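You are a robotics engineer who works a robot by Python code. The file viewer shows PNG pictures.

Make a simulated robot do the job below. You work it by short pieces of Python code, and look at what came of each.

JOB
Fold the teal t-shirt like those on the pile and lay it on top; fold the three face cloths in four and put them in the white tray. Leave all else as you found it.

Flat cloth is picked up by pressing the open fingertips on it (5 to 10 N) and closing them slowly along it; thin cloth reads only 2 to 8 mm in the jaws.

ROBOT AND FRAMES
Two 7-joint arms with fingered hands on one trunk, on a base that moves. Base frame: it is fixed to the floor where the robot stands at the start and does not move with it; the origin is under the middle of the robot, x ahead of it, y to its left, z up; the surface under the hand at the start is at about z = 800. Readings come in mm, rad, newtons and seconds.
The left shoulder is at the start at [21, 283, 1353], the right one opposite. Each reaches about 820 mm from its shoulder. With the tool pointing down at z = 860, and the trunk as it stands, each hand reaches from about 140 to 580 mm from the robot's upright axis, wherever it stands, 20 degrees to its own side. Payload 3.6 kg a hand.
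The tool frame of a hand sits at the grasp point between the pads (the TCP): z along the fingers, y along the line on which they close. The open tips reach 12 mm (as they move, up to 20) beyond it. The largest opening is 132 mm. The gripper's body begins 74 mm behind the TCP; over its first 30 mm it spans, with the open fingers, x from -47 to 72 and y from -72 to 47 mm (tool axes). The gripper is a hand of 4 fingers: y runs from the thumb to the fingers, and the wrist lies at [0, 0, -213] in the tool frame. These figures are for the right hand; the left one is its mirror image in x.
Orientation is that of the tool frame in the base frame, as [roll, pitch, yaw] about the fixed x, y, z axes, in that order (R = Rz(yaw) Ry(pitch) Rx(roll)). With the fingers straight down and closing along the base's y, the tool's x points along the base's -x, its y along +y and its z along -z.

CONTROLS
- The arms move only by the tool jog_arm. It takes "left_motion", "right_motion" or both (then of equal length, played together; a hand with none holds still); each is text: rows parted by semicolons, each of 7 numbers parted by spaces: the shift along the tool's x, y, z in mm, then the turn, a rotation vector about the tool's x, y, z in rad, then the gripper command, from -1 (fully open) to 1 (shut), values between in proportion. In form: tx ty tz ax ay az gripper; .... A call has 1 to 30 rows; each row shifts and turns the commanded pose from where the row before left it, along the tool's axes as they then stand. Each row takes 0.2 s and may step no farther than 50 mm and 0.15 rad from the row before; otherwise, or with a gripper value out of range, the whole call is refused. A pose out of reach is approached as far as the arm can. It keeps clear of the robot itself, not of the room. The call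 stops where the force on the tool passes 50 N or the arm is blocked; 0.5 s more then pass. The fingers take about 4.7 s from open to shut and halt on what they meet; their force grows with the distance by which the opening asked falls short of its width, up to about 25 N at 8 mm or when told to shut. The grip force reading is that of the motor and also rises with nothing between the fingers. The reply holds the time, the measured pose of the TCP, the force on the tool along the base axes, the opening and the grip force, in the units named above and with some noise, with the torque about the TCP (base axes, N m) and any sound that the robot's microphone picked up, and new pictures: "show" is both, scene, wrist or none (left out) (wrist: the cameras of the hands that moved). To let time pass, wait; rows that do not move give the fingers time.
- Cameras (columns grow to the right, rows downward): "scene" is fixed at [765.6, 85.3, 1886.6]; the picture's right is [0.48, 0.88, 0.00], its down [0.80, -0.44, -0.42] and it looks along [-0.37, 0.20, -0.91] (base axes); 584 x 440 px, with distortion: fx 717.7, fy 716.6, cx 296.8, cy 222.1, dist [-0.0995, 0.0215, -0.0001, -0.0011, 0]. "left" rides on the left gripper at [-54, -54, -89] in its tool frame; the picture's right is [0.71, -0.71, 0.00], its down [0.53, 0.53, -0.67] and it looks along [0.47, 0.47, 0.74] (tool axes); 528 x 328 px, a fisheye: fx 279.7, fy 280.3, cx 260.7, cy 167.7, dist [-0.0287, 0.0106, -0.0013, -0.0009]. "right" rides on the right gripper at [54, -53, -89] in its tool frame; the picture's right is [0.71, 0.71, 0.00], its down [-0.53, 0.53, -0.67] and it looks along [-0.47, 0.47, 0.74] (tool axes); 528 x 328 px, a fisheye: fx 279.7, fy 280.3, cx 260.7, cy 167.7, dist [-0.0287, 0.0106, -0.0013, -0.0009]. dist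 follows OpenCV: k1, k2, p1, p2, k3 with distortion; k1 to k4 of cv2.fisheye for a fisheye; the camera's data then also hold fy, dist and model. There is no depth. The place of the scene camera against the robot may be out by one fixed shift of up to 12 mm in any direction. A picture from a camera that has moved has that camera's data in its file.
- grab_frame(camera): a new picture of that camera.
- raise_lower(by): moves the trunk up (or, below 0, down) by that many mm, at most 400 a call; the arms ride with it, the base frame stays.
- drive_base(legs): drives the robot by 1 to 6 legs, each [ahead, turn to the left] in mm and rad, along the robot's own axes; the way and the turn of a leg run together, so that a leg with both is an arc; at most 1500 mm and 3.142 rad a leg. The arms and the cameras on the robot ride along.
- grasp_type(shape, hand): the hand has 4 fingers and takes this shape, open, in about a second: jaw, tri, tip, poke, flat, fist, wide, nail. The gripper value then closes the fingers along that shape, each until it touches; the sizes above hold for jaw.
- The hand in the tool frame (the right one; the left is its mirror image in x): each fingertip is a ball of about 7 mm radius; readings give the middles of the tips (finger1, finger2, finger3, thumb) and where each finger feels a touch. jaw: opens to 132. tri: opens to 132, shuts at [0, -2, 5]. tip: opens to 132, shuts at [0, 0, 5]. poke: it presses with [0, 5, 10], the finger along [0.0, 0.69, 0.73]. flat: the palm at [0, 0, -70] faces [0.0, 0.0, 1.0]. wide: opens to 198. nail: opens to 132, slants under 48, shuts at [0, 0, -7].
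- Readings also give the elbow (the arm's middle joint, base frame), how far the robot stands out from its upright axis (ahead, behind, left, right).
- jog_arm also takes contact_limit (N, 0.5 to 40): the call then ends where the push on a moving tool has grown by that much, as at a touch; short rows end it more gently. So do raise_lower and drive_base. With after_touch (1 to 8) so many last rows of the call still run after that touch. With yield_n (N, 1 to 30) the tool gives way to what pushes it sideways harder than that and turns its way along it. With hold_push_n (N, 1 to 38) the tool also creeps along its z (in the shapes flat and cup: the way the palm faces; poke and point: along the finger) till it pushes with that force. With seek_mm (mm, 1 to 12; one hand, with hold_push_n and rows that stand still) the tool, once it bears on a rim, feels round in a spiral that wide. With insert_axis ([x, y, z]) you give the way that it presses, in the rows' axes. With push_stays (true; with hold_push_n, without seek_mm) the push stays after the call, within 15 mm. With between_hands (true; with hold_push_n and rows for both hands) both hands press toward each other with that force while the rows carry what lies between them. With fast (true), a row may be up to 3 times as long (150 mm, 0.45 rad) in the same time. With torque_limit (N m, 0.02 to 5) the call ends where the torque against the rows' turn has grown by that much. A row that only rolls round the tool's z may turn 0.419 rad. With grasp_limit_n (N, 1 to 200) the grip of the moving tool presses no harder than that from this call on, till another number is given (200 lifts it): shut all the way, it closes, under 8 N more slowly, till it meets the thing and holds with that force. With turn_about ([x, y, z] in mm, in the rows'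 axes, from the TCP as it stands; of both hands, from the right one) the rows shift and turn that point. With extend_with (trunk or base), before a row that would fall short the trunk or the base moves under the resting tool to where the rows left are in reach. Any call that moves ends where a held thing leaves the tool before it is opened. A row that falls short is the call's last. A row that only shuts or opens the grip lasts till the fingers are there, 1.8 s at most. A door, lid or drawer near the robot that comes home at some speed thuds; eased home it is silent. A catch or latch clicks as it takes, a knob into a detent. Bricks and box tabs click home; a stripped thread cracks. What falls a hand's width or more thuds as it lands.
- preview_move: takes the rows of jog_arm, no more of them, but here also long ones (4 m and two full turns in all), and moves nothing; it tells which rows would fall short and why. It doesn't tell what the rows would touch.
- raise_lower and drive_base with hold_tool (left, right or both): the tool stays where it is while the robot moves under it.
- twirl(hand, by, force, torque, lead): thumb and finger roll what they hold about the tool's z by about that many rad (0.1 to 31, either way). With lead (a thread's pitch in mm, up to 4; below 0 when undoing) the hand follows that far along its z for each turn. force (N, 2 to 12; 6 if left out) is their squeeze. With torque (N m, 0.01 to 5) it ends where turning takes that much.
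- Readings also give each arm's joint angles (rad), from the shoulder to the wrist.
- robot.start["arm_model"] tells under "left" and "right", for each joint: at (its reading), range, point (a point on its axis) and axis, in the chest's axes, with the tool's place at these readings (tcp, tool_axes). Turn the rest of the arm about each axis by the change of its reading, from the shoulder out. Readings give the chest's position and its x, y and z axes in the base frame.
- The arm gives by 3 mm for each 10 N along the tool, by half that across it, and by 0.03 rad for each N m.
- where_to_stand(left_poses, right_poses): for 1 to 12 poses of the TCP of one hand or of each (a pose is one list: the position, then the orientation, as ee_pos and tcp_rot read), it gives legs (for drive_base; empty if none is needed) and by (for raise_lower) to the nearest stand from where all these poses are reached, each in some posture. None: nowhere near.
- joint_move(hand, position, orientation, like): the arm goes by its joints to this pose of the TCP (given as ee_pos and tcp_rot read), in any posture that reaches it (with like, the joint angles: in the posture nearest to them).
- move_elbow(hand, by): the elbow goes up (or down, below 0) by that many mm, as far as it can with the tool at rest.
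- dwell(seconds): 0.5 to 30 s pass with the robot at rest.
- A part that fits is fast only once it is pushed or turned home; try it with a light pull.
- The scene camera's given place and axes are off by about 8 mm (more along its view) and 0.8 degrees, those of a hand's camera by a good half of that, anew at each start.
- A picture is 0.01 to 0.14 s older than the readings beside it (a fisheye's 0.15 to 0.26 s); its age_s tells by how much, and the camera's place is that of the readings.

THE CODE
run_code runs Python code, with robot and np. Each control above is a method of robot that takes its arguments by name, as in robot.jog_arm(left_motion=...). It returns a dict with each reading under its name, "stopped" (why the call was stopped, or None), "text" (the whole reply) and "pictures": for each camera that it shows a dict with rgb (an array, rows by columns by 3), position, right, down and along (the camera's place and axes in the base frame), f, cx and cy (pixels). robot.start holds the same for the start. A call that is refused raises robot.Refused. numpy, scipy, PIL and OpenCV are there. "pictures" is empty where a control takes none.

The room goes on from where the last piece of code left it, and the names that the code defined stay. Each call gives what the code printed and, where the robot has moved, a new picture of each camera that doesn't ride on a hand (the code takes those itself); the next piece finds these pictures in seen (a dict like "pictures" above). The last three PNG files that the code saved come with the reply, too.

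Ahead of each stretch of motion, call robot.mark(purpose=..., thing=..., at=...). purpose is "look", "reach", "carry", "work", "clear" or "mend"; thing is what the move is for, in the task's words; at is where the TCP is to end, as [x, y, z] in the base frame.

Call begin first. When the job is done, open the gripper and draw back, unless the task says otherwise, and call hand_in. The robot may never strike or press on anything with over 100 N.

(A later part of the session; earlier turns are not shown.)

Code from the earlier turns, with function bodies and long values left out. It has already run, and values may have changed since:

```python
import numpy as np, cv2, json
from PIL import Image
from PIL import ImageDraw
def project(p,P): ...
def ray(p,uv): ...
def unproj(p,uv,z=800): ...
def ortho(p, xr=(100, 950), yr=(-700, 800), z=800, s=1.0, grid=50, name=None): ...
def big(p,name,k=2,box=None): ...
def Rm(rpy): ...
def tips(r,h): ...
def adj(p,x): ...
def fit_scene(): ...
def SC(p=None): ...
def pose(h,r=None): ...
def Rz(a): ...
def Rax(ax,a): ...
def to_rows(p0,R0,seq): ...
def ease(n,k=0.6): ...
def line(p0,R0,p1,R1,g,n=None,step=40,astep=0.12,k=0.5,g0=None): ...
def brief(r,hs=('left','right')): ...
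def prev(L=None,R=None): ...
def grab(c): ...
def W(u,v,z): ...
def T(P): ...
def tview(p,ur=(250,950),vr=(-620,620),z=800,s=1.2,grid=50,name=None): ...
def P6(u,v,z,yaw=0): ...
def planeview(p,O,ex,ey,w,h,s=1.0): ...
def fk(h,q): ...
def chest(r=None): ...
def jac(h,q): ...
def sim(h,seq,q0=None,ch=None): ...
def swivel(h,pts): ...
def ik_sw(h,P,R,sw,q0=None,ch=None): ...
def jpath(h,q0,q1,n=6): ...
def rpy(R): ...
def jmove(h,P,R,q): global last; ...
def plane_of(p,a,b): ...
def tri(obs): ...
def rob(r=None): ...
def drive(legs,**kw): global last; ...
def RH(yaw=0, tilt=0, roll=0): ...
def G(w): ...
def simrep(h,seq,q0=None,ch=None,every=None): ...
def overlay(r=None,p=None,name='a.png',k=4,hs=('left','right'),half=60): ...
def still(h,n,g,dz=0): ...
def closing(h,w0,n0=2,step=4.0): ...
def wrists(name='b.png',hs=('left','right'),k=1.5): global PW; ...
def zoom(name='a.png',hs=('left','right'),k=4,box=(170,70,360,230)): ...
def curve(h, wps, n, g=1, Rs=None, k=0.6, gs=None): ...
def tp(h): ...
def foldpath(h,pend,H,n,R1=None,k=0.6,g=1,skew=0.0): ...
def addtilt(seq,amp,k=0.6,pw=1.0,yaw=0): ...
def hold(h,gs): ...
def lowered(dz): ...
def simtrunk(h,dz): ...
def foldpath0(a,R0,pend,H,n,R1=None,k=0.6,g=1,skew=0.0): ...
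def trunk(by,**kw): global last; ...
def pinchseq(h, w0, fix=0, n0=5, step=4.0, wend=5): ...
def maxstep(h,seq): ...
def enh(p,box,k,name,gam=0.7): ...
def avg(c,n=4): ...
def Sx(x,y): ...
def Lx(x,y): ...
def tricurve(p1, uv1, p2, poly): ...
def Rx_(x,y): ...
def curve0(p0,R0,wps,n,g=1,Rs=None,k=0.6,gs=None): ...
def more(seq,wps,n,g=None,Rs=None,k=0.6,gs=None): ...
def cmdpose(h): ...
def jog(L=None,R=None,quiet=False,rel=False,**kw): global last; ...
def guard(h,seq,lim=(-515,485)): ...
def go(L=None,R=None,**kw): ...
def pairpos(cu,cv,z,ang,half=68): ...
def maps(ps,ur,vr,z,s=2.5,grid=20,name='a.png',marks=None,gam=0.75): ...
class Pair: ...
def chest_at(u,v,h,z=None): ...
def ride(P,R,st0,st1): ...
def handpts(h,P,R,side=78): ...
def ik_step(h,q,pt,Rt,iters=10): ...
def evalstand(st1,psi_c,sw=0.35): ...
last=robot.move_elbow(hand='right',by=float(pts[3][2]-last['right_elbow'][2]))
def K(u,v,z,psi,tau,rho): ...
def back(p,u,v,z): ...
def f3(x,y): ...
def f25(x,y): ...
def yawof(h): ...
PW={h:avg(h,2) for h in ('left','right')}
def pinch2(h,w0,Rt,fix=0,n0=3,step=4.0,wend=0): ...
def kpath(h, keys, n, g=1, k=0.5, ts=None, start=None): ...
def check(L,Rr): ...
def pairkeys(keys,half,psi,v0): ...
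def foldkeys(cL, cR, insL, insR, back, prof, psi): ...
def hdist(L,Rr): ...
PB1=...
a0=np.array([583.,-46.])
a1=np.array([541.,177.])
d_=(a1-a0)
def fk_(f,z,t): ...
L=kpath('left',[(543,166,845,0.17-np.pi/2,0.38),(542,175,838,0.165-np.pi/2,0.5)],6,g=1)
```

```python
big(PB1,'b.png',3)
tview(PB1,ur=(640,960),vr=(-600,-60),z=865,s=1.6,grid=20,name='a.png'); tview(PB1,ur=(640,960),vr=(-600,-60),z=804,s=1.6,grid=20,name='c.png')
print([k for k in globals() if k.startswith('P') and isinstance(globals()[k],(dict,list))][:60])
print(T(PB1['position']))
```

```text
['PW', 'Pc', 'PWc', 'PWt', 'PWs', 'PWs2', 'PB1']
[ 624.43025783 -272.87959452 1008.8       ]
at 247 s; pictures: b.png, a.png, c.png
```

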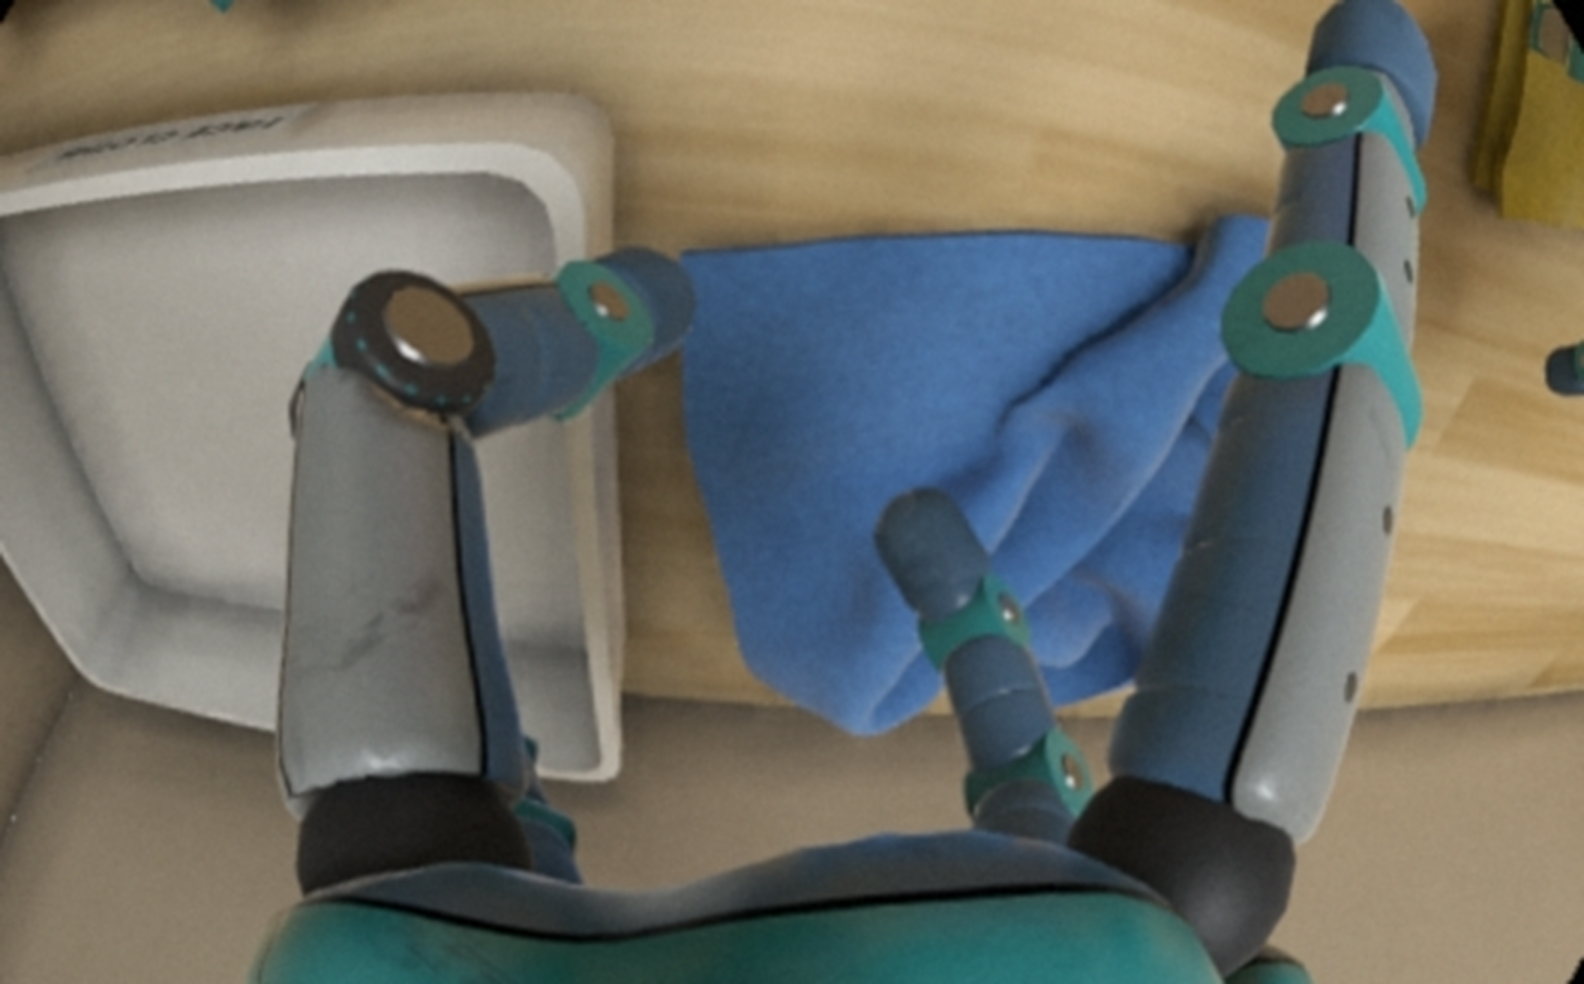

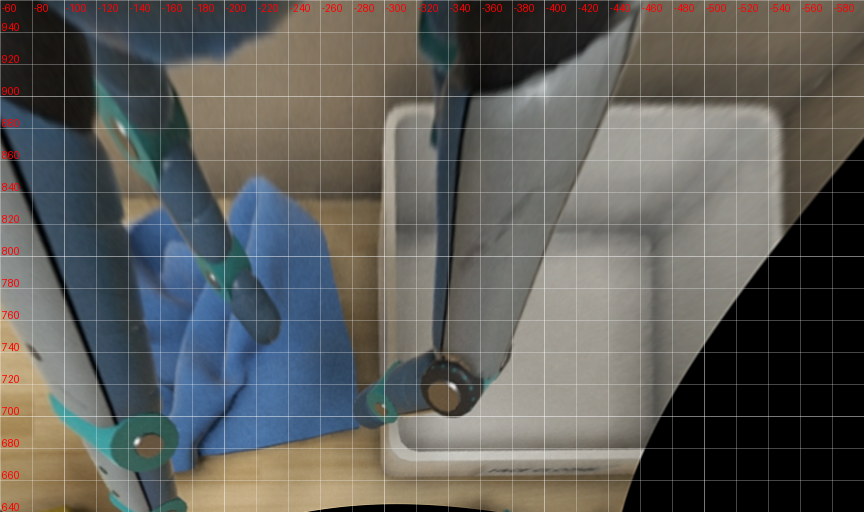

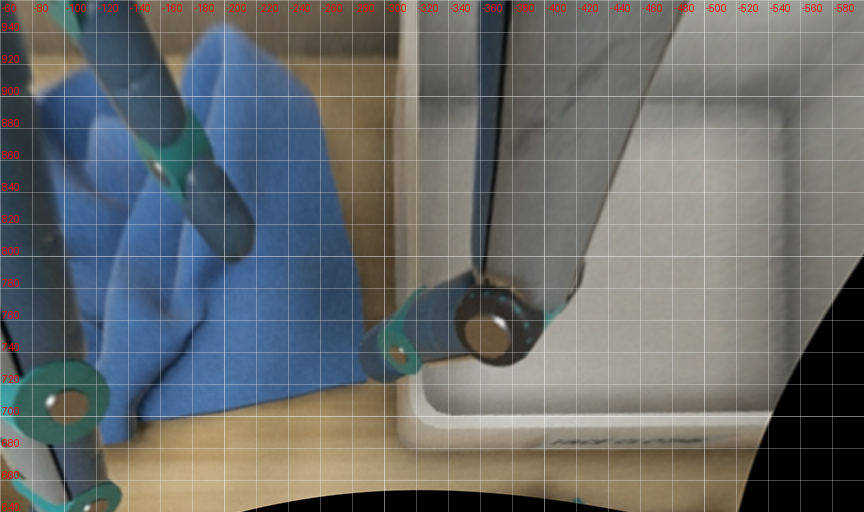

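```python
yl=0.165-np.pi/2
p0,R0=cmdpose('left'); a=T(p0); e_=np.array([-np.sin(0.165),np.cos(0.165),0])
L=[(W(*(a+e_*d+[0,0,dz])),R0,G(w)) for d,dz,w in ((2,0,0),(4,0,0),(4,1,14),(4,3,22),(5,5,30),(6,6,36))]
L2=kpath('left',[(535,205,856,yl,0.45),(520,260,890,yl+0.25,0.25),(505,295,905,yl+0.5,0.1)],18,g=G(38),start=L[-1][:2])
L=L+L2
ys=0.18+np.pi/2
sp=np.array([560.,63.]); es=np.array([-np.sin(0.18),np.cos(0.18)])
c=sp+es*20
Rr=kpath('right',[(640,-130,915,1.2,0.08),(580,10,900,1.6,0.18),(c[0],c[1],868,ys,0.22)],24,g=G(52),ts=[0.4,0.75,1])
print(check(L,Rr)); print(hdist(L,Rr))
R3=kpath('right',[(c[0],c[1],822,ys,0.22),(c[0]-2,c[1]+12,822,ys,0.22)],6,start=Rr[-1][:2]); print(check(L+[L[-1]]*6,Rr+R3))
```

```text
left n 24 maxerr 0.0 elbow v 362.0 417.0 z min 1132.0 end elbow [ 237.  417. 1204.] margins [1.89 1.15 1.43 0.84 1.29 0.8  1.79]
   (np.float64(9.6), np.float64(0.061))
right n 24 maxerr 0.0 elbow v -506.0 -241.0 z min 1133.0 end elbow [ 508. -241. 1135.] margins [1.93 0.37 1.39 0.88 1.75 0.5  2.69]
   (np.float64(24.9), np.float64(0.063))
  dist [469. 439. 398. 355. 305. 259. 235. 224.]
every row is in reach
True
[348. 343. 334. 324. 313. 302. 292. 282. 272. 262. 253. 240. 219. 199.
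 180. 165. 154. 145. 138. 133. 129. 127. 126. 125.]
left n 30 maxerr 0.0 elbow v 362.0 417.0 z min 1132.0 end elbow [ 237.  417. 1204.] margins [1.89 1.15 1.43 0.84 1.29 0.8  1.79]
   (np.float64(9.6), np.float64(0.061))
right n 30 maxerr 0.0 elbow v -506.0 -209.0 z min 1123.0 end elbow [ 476. -209. 1129.] margins [1.93 0.22 1.36 0.63 1.75 0.5  2.55]
   (np.float64(24.9), np.float64(0.063))
  dist [469. 439. 398. 355. 305. 259. 235. 224. 224. 233.]
right hand would fall short: row 30 (row 30: the arm would meet the robot's body; short by 5.0 mm and 0.0 rad; the last pose is in reach with the trunk moved by -100.0 mm; with extend_with the robot looks for a place from which the rows are in reach)
False
at 247 s; pictures: scene
```

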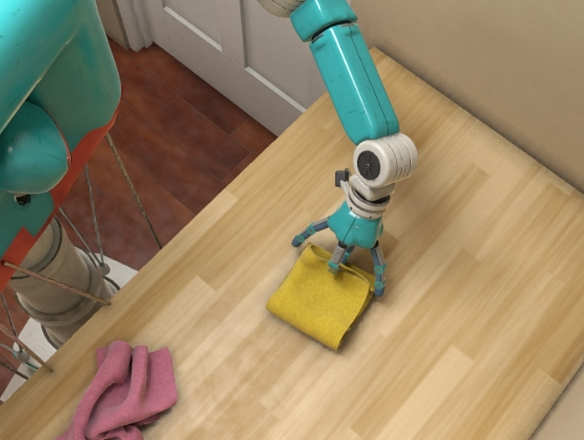

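```python
Rr=kpath('right',[(640,-130,915,1.2,0.08),(580,10,900,1.6,0.2),(c[0],c[1]-3,868,ys,0.26)],24,g=G(52),ts=[0.4,0.75,1])
if check(L,Rr):
    robot.mark(purpose='reach',thing='yellow face cloth',at=[float(x) for x in Rr[-1][0]])
    go(L,Rr)
    p=avg('scene',3); wrists('b.png')
    maps([p,PW['right']],(440,700),(-20,260),822,s=2.5,grid=20,name='a.png',marks=T(tips(last,'right')))
```

```text
left n 24 maxerr 0.0 elbow v 362.0 417.0 z min 1132.0 end elbow [ 237.  417. 1204.] margins [1.89 1.15 1.43 0.84 1.29 0.8  1.79]
   (np.float64(9.6), np.float64(0.061))
right n 24 maxerr 0.0 elbow v -506.0 -253.0 z min 1129.0 end elbow [ 511. -253. 1129.] margins [1.95 0.4  1.39 0.88 1.75 0.5  2.69]
   (np.float64(25.0), np.float64(0.064))
  dist [469. 439. 398. 355. 304. 259. 236. 226.]
every row is in reach
t 252.2 stopped: None
  left [505.  295.3 905. ] F [-0.1 -0.3 -0.3] open 36.1 gf 0.0 elbow [ 236.  418. 1205.]
  right [554.3  79.2 868.3] F [ 0.1 -0.4  0.4] open 50.6 gf 0.1 elbow [ 511. -254. 1127.]
at 252 s; pictures: scene, b.png, a.png
```

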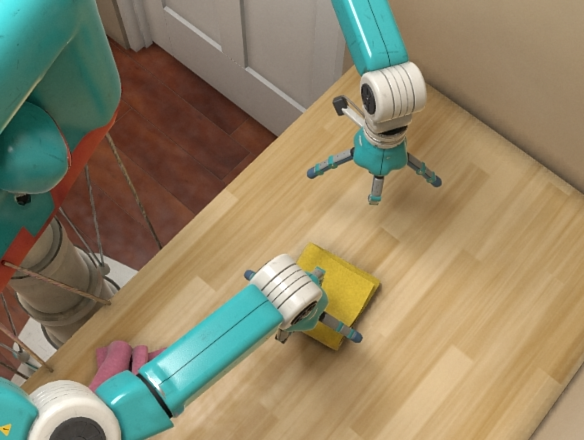

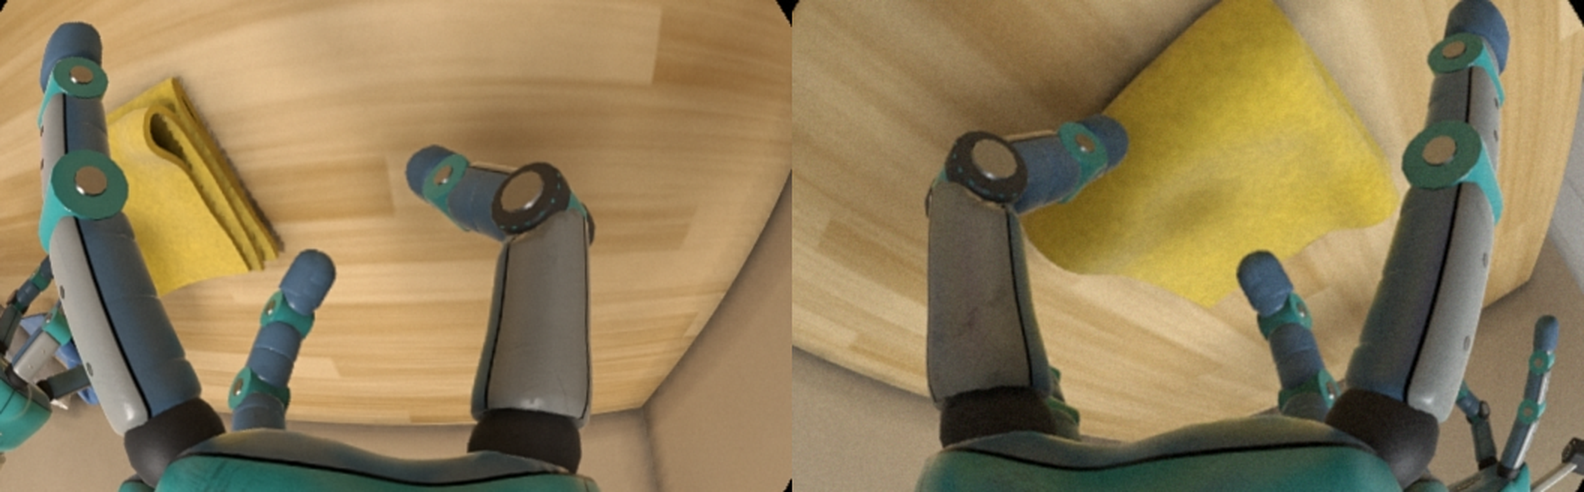

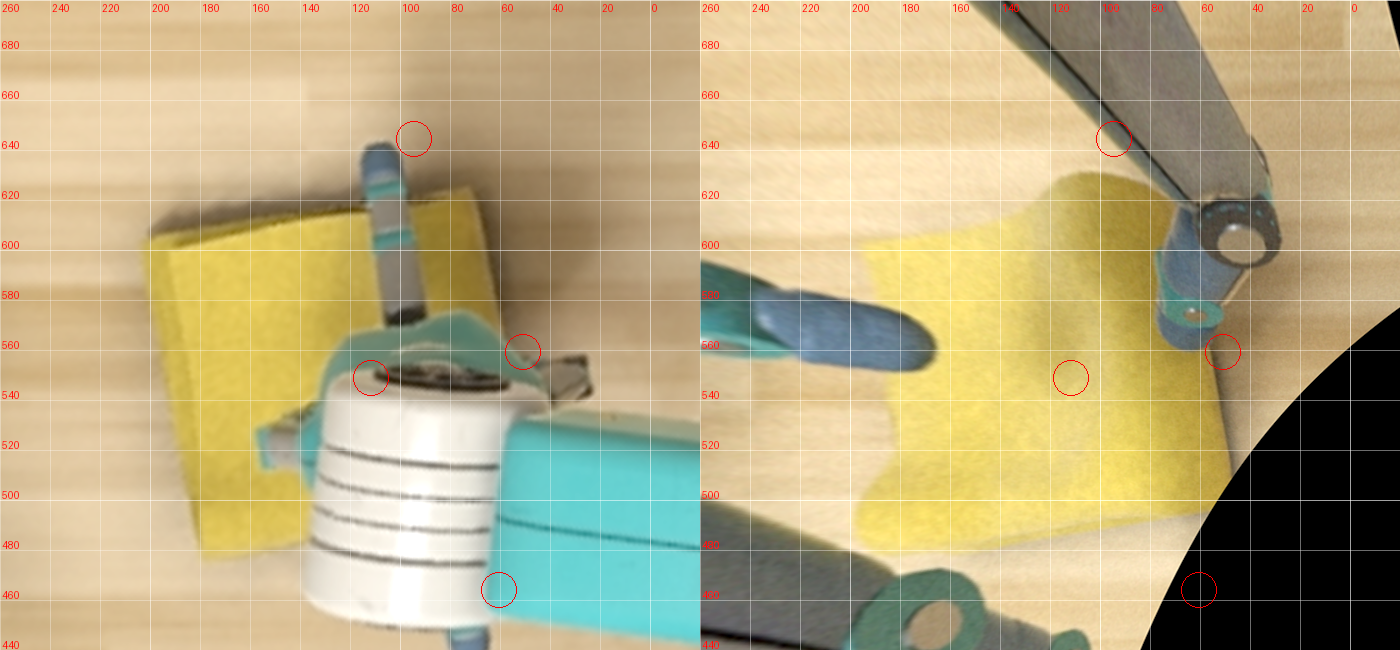

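```python
Rr=kpath('right',[(555,74,845,ys,0.26),(555,74,828,ys,0.26)],6,g=G(52))
go(None,Rr)
jog(None,hold('right',[G(52)]*5),rel=True,hold_push_n=6)
print(T(tips(last,'right')).round(1), last.get('right_touch'))
wrists('b.png')
```

```text
t 253.8 stopped: None
  right [554.9  73.9 828.2] F [-0.  -0.1  0.6] open 50.6 gf 0.0 elbow [ 497. -251. 1113.]
t 255.2 stopped: None
  right [554.8  75.8 822.5] F [-0.5 -1.9  4.9] open 52.1 gf 0.1 elbow [ 493. -245. 1113.]
[[464.3  57.3 829.8]
 [549.3 107.4 825.7]
 [644.8  90.9 827.1]
 [559.5  47.2 808.7]] [None, None, None, [-1.7, -33.7, 12.1]]
at 255 s; pictures: scene, b.png
```

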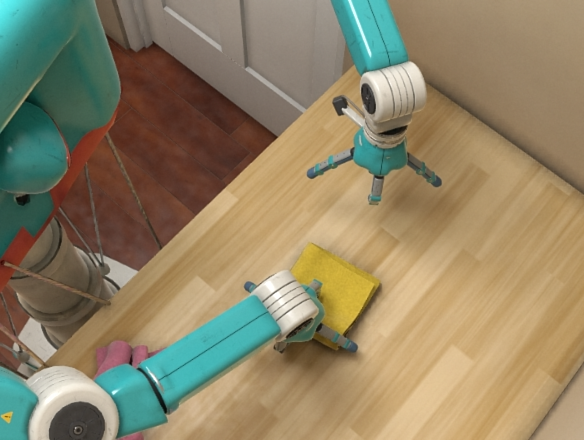

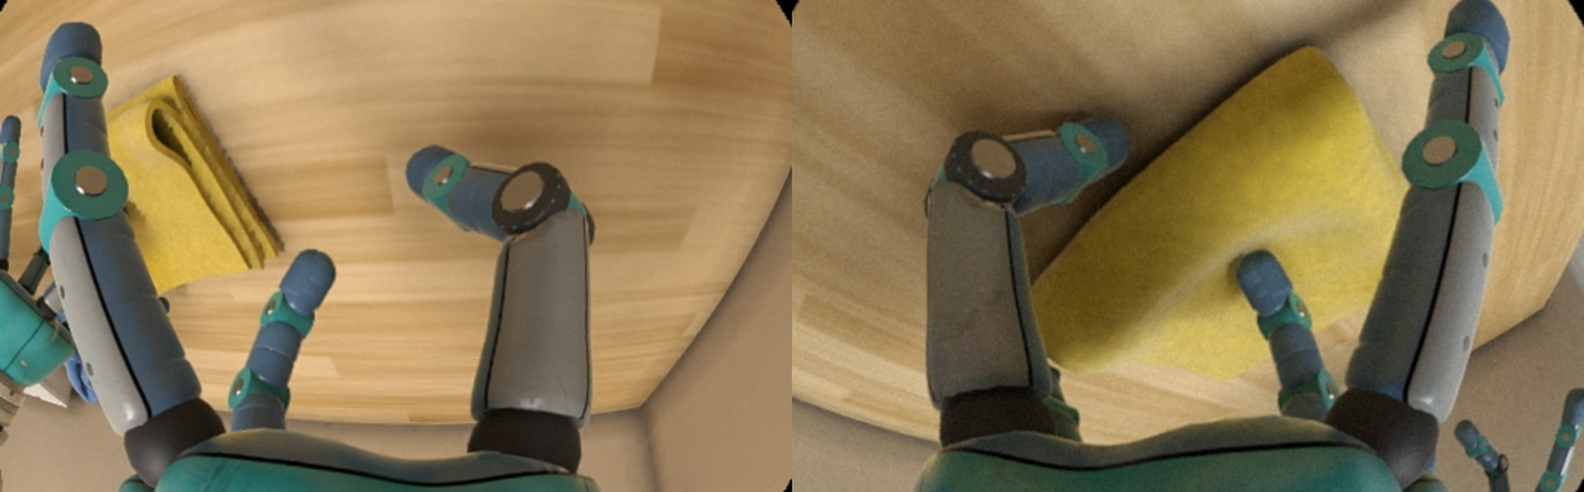

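```python
def scoop(h,w0,yaw,inner='f2',t1=0.5,share=0.15,step=4.0):
    # the outer tip slides along the table towards the inner one, the hand leaning more as it shuts
    p,R=pose(h); tt=T(tips(last,h)); f2,th=tt[1],tt[3]
    sg=1 if inner=='f2' else -1
    inn,out=(f2,th) if sg>0 else (th,f2)
    d=np.array([np.cos(yaw),np.sin(yaw),0])*sg
    s0=np.linalg.norm(f2-th); t0=np.arcsin((inn[2]-out[2])/s0); h0=s0*np.cos(t0)
    off=T(p)-((f2+th)/2-4*T(R[:,2]))
    ws=list(np.arange(w0-step,11,-step))+[0]*3; rows=[]
    for w in ws:
        s=s0-(w0-max(w,8)); f=(s0-s)/(w0-8); t=t0+(t1-t0)*f**1.3
        hh=s*np.cos(t); i_=inn-d*share*(h0-hh); o_=i_-d*hh; o_[2]=out[2]; i_[2]=out[2]+s*np.sin(t)
        Rr_=RH(yaw,sg*t); rows.append((W(*((i_+o_)/2-4*T(Rr_[:,2])+off)),Rr_,G(w)))
    return rows
Rr=scoop('right',52,ys)
print(np.round([T(r[0]) for r in Rr],1))
if check(None,Rr):
    jog(None,Rr,rel=True,hold_push_n=6)
    print(T(tips(last,'right')).round(1), last.get('right_touch'))
    wrists('b.png'); p=avg('scene',3); enh(p,(220,200,420,390),5,'a.png')
```

```text
[[554.8  77.1 822.2]
 [554.6  78.5 822. ]
 [554.3  79.8 821.9]
 [554.1  81.2 821.7]
 [553.8  82.5 821.4]
 [553.6  83.8 821.1]
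 [553.4  85.1 820.7]
 [553.1  86.4 820.2]
 [552.9  87.7 819.7]
 [552.7  88.9 819. ]
 [552.5  90.1 818.3]
 [552.5  90.1 818.3]
 [552.5  90.1 818.3]]
right n 13 maxerr 0.0 elbow v -275.0 -248.0 z min 1090.0 end elbow [ 488. -275. 1090.] margins [2.   0.35 1.39 0.85 1.83 0.93 2.48]
   (np.float64(1.4), np.float64(0.027))
every row is in reach
t 258.2 stopped: None
  right [552.7  89.2 818. ] F [ 0.4 -1.9  5.5] open 20.9 gf 25.2 elbow [ 490. -277. 1088.]
[[477.6  76.4 815.4]
 [551.   98.2 821.9]
 [631.6 104.9 815.7]
 [554.   81.7 813.1]] None
at 258 s; pictures: scene, b.png, a.png
```

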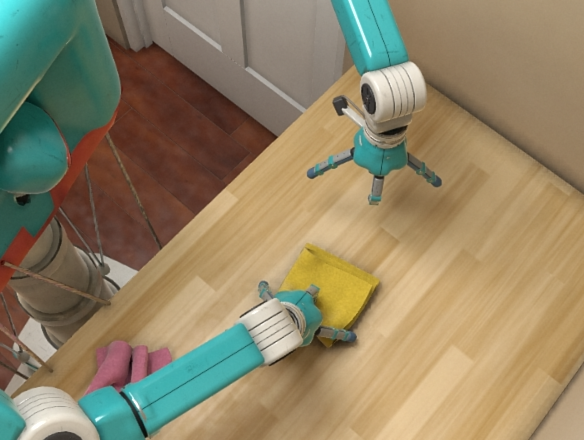

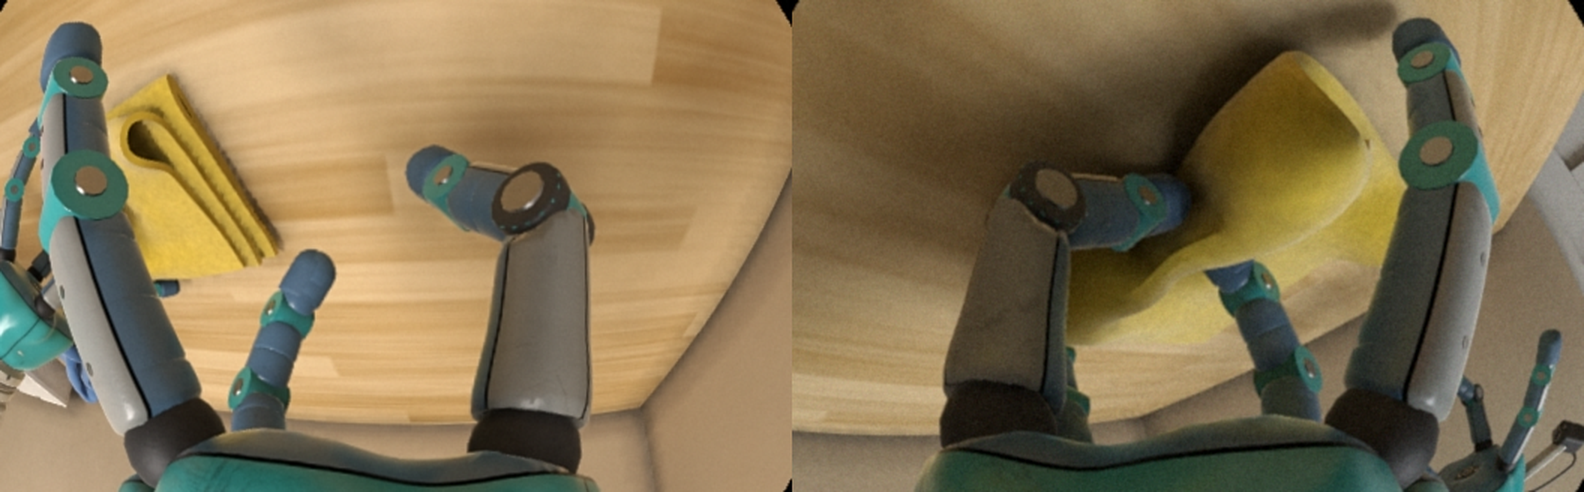

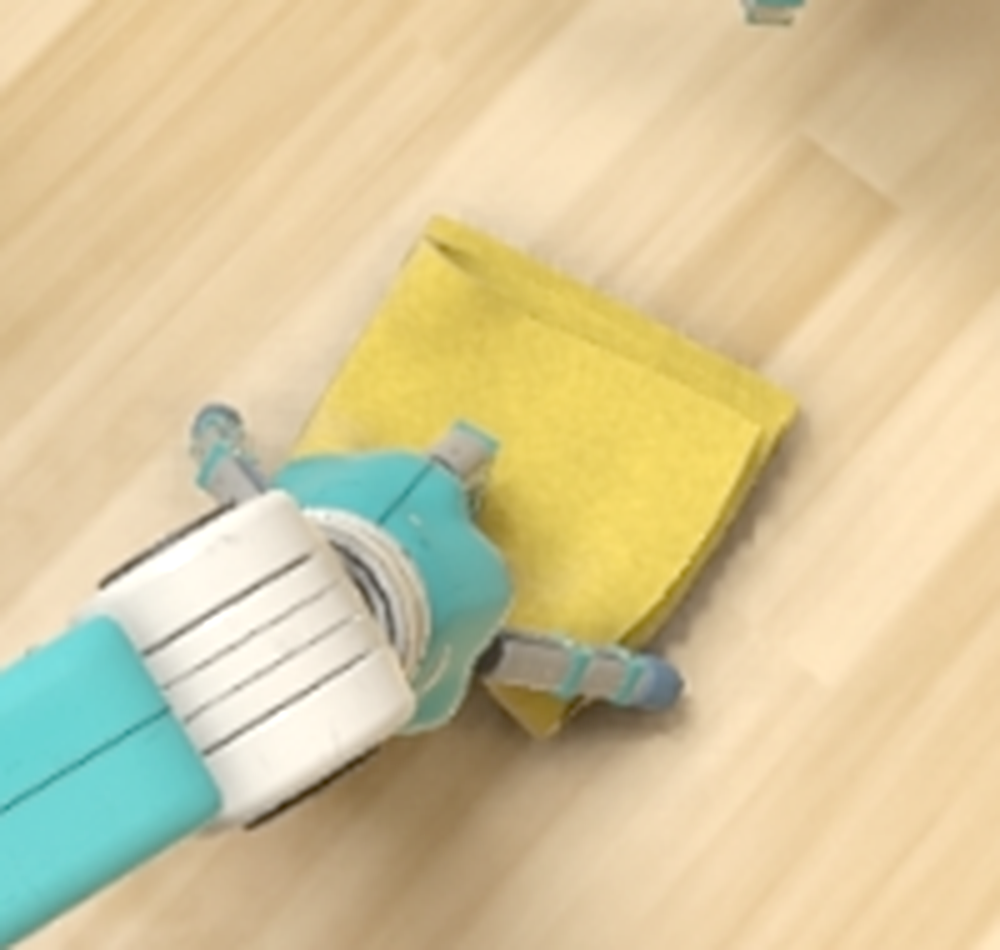

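```python
R1=kpath('right',[(558,82,870,ys,0.48),(575,50,930,1.55,0.42),(615,-10,965,1.25,0.35)],12,g=1)
q=simrep('right',R1)
R2=kpath('right',[(720,-180,980,0.7,0.3),(800,-350,980,0.15,0.25),(830,-431,960,0,0.25)],20,start=R1[-1][:2])
q2=simrep('right',R2,q0=q); print(np.array([T(x[3][3]) for x in sim('right',R2,q)]).round()[::2])
R3=kpath('right',[(830,-431,905,0,0.25),(800,-431,860,0,0.2),(765,-431,830,0,0.1)],12,start=R2[-1][:2])
q3=simrep('right',R3,q0=q2)
print(T(chest()[0]), T(sim('right',R3,q2)[-1][3]).round())
for sw in (-0.2,0,0.2,0.4,0.6,0.8):
    qq,e,pts=ik_sw('right',*R2[-1][:2],sw,q0=q2); print(sw,round(e,1),T(pts[3]).round(),qq.round(2)); simrep('right',R3,q0=qq)
```

```text
right n 12 maxerr 0.0 elbow v -363.0 -279.0 z min 1091.0 end elbow [ 550. -363. 1129.] margins [2.   0.43 1.45 0.9  1.84 0.59 2.51]
right n 20 maxerr 0.0 elbow v -563.0 -372.0 z min 1129.0 end elbow [ 520. -563. 1170.] margins [1.8  0.79 1.61 0.79 1.88 0.51 2.36]
[[ 552. -372. 1129.]
 [ 553. -395. 1131.]
 [ 554. -422. 1134.]
 [ 552. -452. 1138.]
 [ 547. -482. 1144.]
 [ 540. -509. 1150.]
 [ 534. -530. 1157.]
 [ 529. -545. 1164.]
 [ 524. -556. 1169.]
 [ 521. -562. 1169.]]
right n 12 maxerr 0.0 elbow v -561.0 -547.0 z min 1118.0 end elbow [ 492. -552. 1118.] margins [1.65 1.24 1.96 1.15 1.89 0.63 2.43]
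[ 173.48010877 -137.08724179 1291.2       ] [[ 255. -337. 1293.]
 [ 284. -398. 1295.]
 [ 341. -451. 1242.]
 [ 492. -552. 1118.]
 [ 579. -529. 1083.]
 [ 744. -431. 1042.]
 [ 749. -431.  987.]]
-0.2 0.0 [ 506. -397. 1073.] [ 0.65  0.24  0.55  1.33 -0.07 -1.75 -0.13]
right n 12 maxerr 0.0 elbow v -397.0 -396.0 z min 1033.0 end elbow [ 456. -396. 1033.] margins [1.63 0.56 2.01 1.15 2.79 0.28 2.87]
0 0.0 [ 503. -429. 1073.] [ 0.6   0.34  0.39  1.32  0.11 -1.75  0.  ]
right n 12 maxerr 0.0 elbow v -429.0 -427.0 z min 1034.0 end elbow [ 454. -427. 1034.] margins [1.59 0.66 2.18 1.15 2.75 0.28 3.  ]
0.2 0.0 [ 503. -461. 1079.] [ 0.57  0.46  0.23  1.32  0.29 -1.73  0.13]
right n 12 maxerr 0.0 elbow v -460.0 -455.0 z min 1039.0 end elbow [ 455. -457. 1039.] margins [1.56 0.77 2.34 1.15 2.58 0.3  2.87]
0.4 0.0 [ 504. -490. 1091.] [ 0.55  0.57  0.07  1.32  0.46 -1.68  0.25]
right n 12 maxerr 0.0 elbow v -489.0 -482.0 z min 1050.0 end elbow [ 459. -485. 1050.] margins [1.54 0.88 2.5  1.15 2.41 0.35 2.76]
0.6 0.0 [ 507. -517. 1109.] [ 0.56  0.69 -0.09  1.32  0.62 -1.61  0.36]
right n 12 maxerr 0.0 elbow v -516.0 -505.0 z min 1066.0 end elbow [ 466. -510. 1066.] margins [1.55 0.99 2.42 1.15 2.25 0.41 2.65]
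0.8 0.0 [ 511. -539. 1131.] [ 0.58  0.81 -0.26  1.32  0.77 -1.53  0.46]
right n 12 maxerr 0.0 elbow v -538.0 -526.0 z min 1085.0 end elbow [ 475. -530. 1085.] margins [1.58 1.1  2.24 1.15 2.1  0.49 2.55]
at 258 s; pictures: none, as the robot has not moved
```

```python
if check(None,R1):
    robot.mark(purpose='carry',thing='yellow face cloth',at=[float(x) for x in W(765,-431,830)])
    go(None,R1)
    wrists('b.png'); p=avg('scene',3); enh(p,(220,260,420,440),5,'a.png')
```

```text
right n 12 maxerr 0.0 elbow v -363.0 -279.0 z min 1091.0 end elbow [ 550. -363. 1129.] margins [2.   0.43 1.45 0.9  1.84 0.59 2.51]
   (np.float64(23.0), np.float64(0.08))
every row is in reach
t 261.0 stopped: None
  right [614.8  -9.4 966.2] F [-0.1 -0.2 -0.3] open 18.5 gf 24.9 elbow [ 549. -362. 1127.]
at 263 s; pictures: scene, b.png, a.png
```

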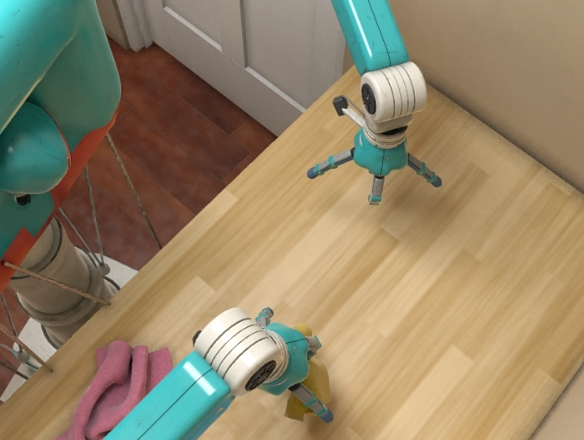

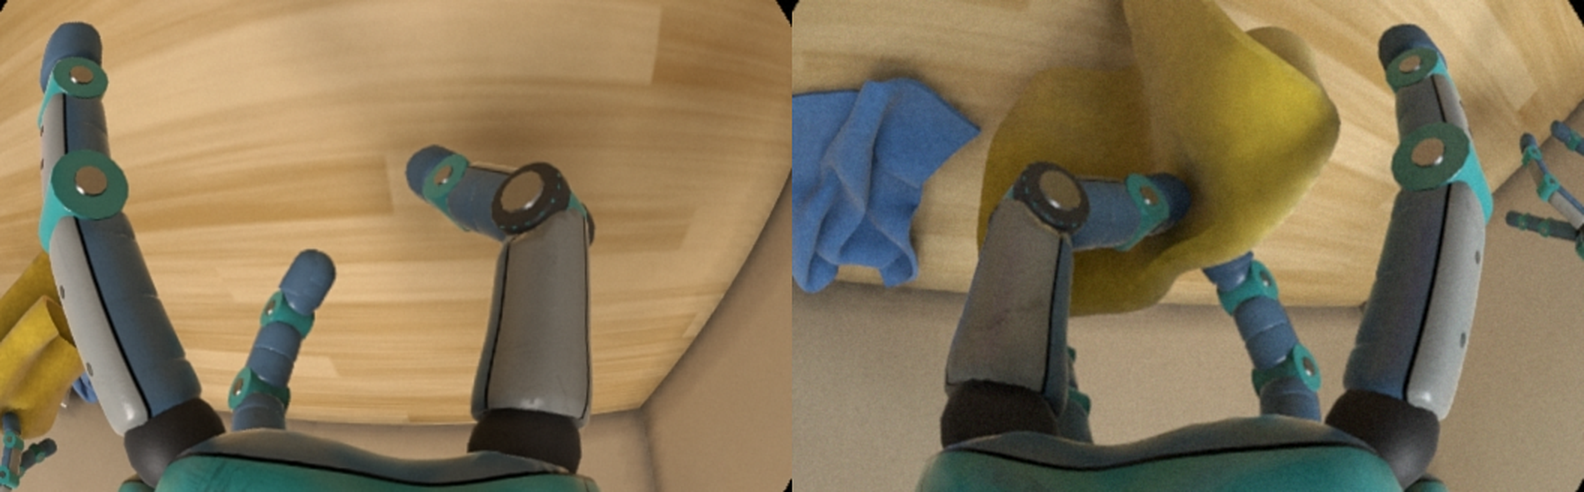

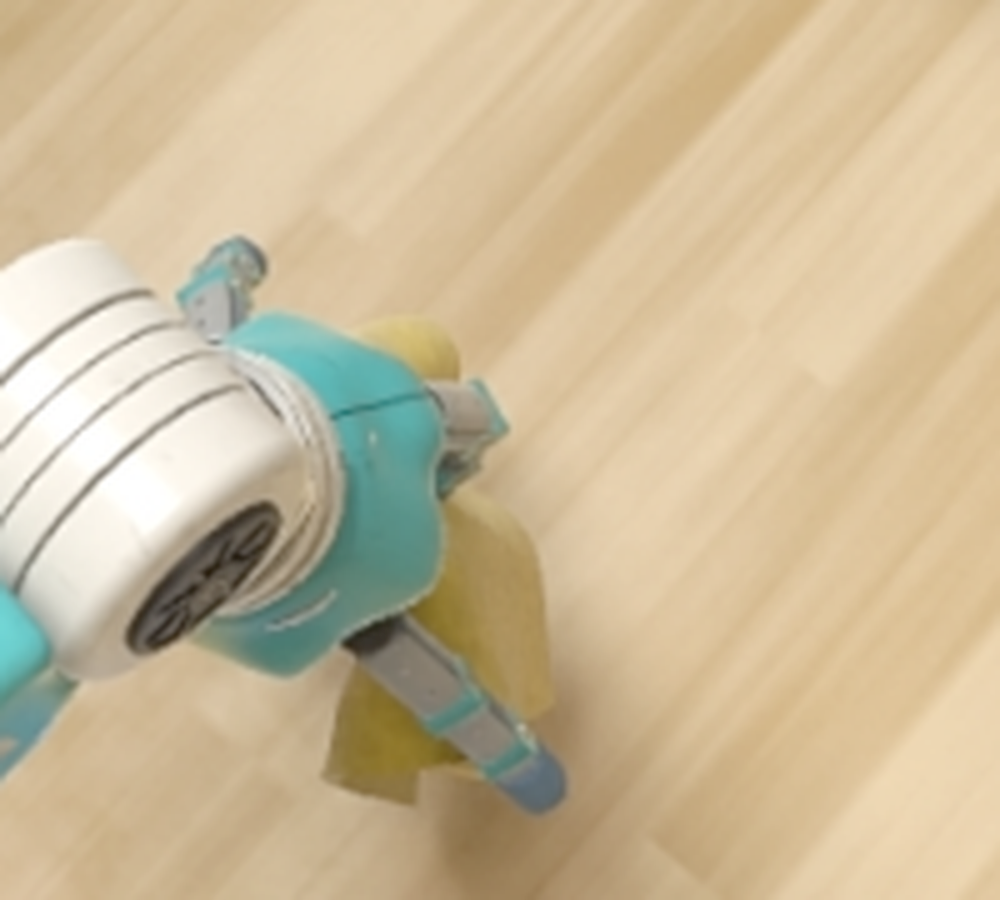

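```python
pl=avg('left',6); pr=avg('right',6); p=avg('scene',6)
enh(pl,(0,150,90,328),6,'a.png'); enh(pr,(90,0,400,230),4,'b.png')
P0=np.array(last['right_ee_pos'])
for nm,pp in (('l',pl),('r',pr),('s',p)):
    print(nm,[project(pp,P0+[0,0,-d]).round() for d in (0,50,100,130)])
print(T(pl['position']),T(pr['position']))
```

```text
l [array([  4., 280.]), array([ 19., 244.]), array([ 36., 212.]), array([ 46., 193.])]
r [array([259., 162.]), array([237.,  87.]), array([223.,  43.]), array([218.,  25.])]
s [array([297., 362.]), array([296., 371.]), array([296., 379.]), array([296., 383.])]
[424.0374892  310.19706277 988.2       ] [ 538.16988102  -68.35224331 1031.8       ]
at 263 s; pictures: a.png, b.png
```

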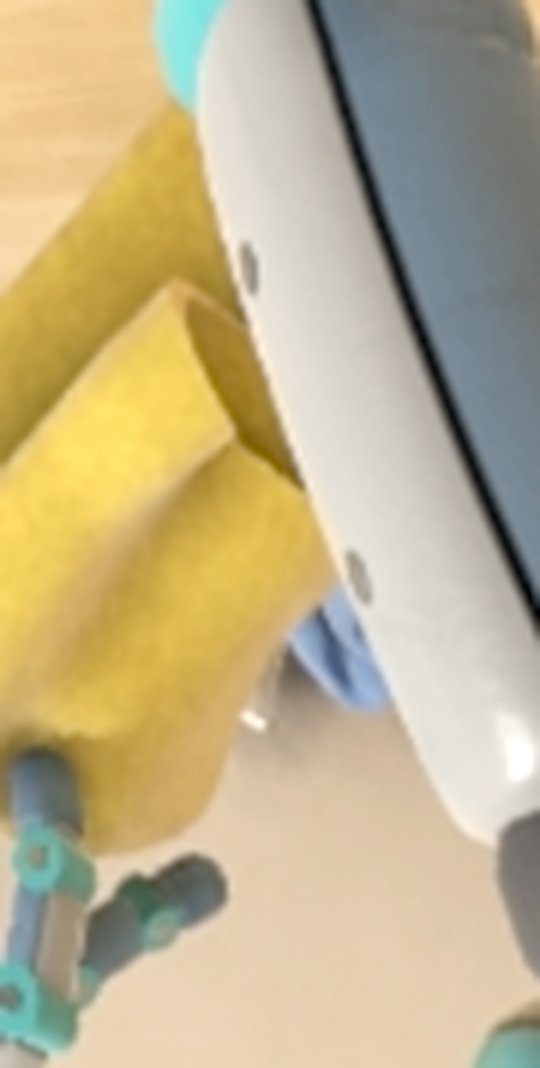

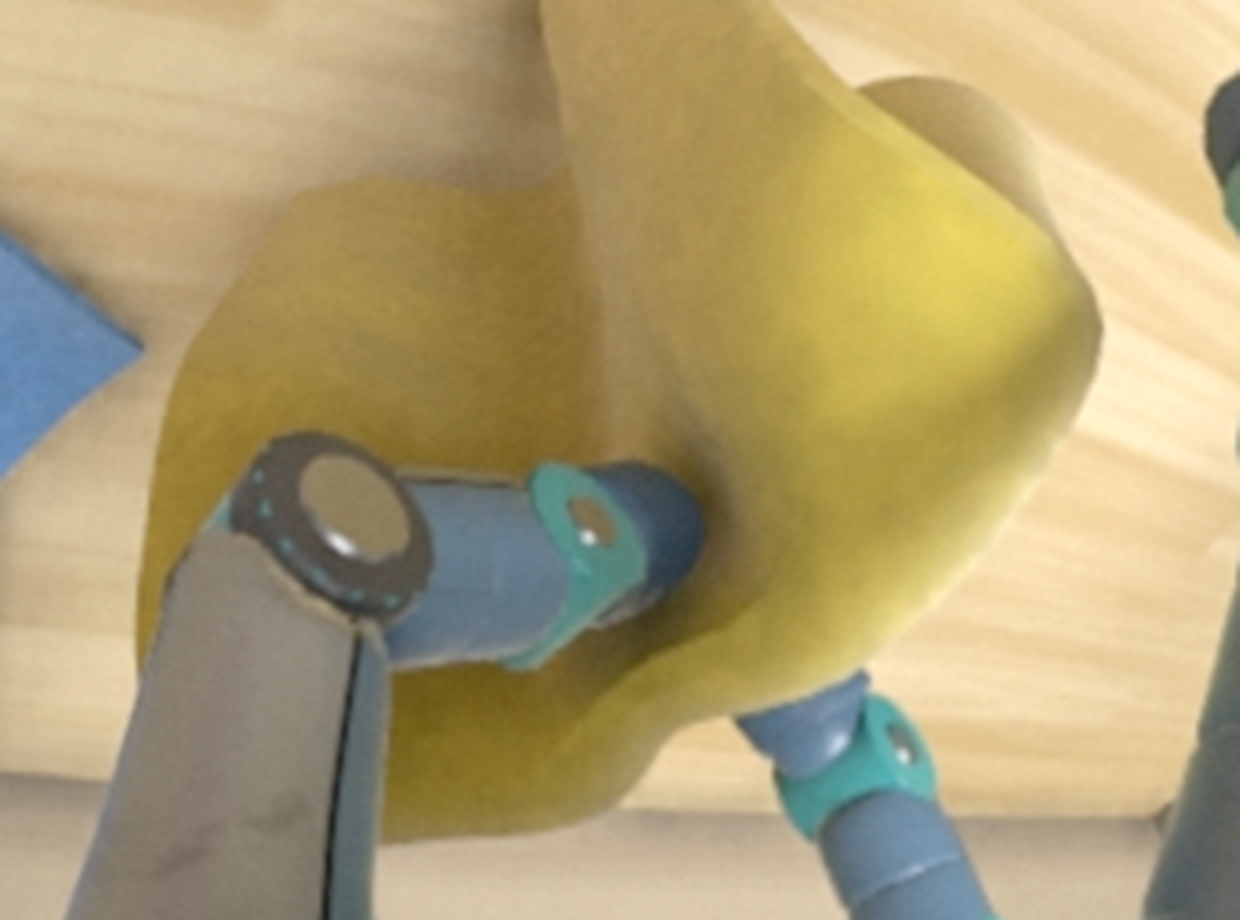

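```python
enh(p,(255,310,355,440),9,'a.png')
def epi(pa,uv,pb,zs):
    X=np.array([unproj(pa,[uv],z)[0] for z in zs]); return T(X),project(pb,X)
zs=[800,820,840,860,880,900,920]
I=Image.fromarray(pr['rgb']).resize((528*3,328*3),Image.LANCZOS); d=ImageDraw.Draw(I)
J=Image.fromarray(pl['rgb']).crop((0,130,110,328)).resize((110*6,198*6),Image.LANCZOS); d2=ImageDraw.Draw(J)
for uv,col in (((284.6,415),'red'),((303,421),'blue'),((330,402),'white'),((304,323),'black')):
    X,U=epi(p,uv,pr,zs); _,U2=epi(p,uv,pl,zs); print(uv,X.round()[[0,3,6]])
    for z,u,u2 in zip(zs,U,U2):
        x,y=(u+.5)*3; d.ellipse([x-3,y-3,x+3,y+3],fill=col); d.text((x+4,y),str(z),fill=col)
        x,y=(u2-[0,130]+.5)*6; d2.ellipse([x-3,y-3,x+3,y+3],fill=col); d2.text((x+4,y),str(z),fill=col)
I.save('b.png'); J.save('c.png')
```

```text
(284.6, 415) [[630. -50. 800.]
 [636. -57. 860.]
 [643. -65. 920.]]
(303, 421) [[656. -38. 800.]
 [661. -46. 860.]
 [667. -54. 920.]]
(330, 402) [[667.  10. 800.]
 [672.  -1. 860.]
 [677. -11. 920.]]
(304, 323) [[556.  76. 800.]
 [567.  62. 860.]
 [578.  48. 920.]]
at 263 s; pictures: a.png, b.png, c.png
```

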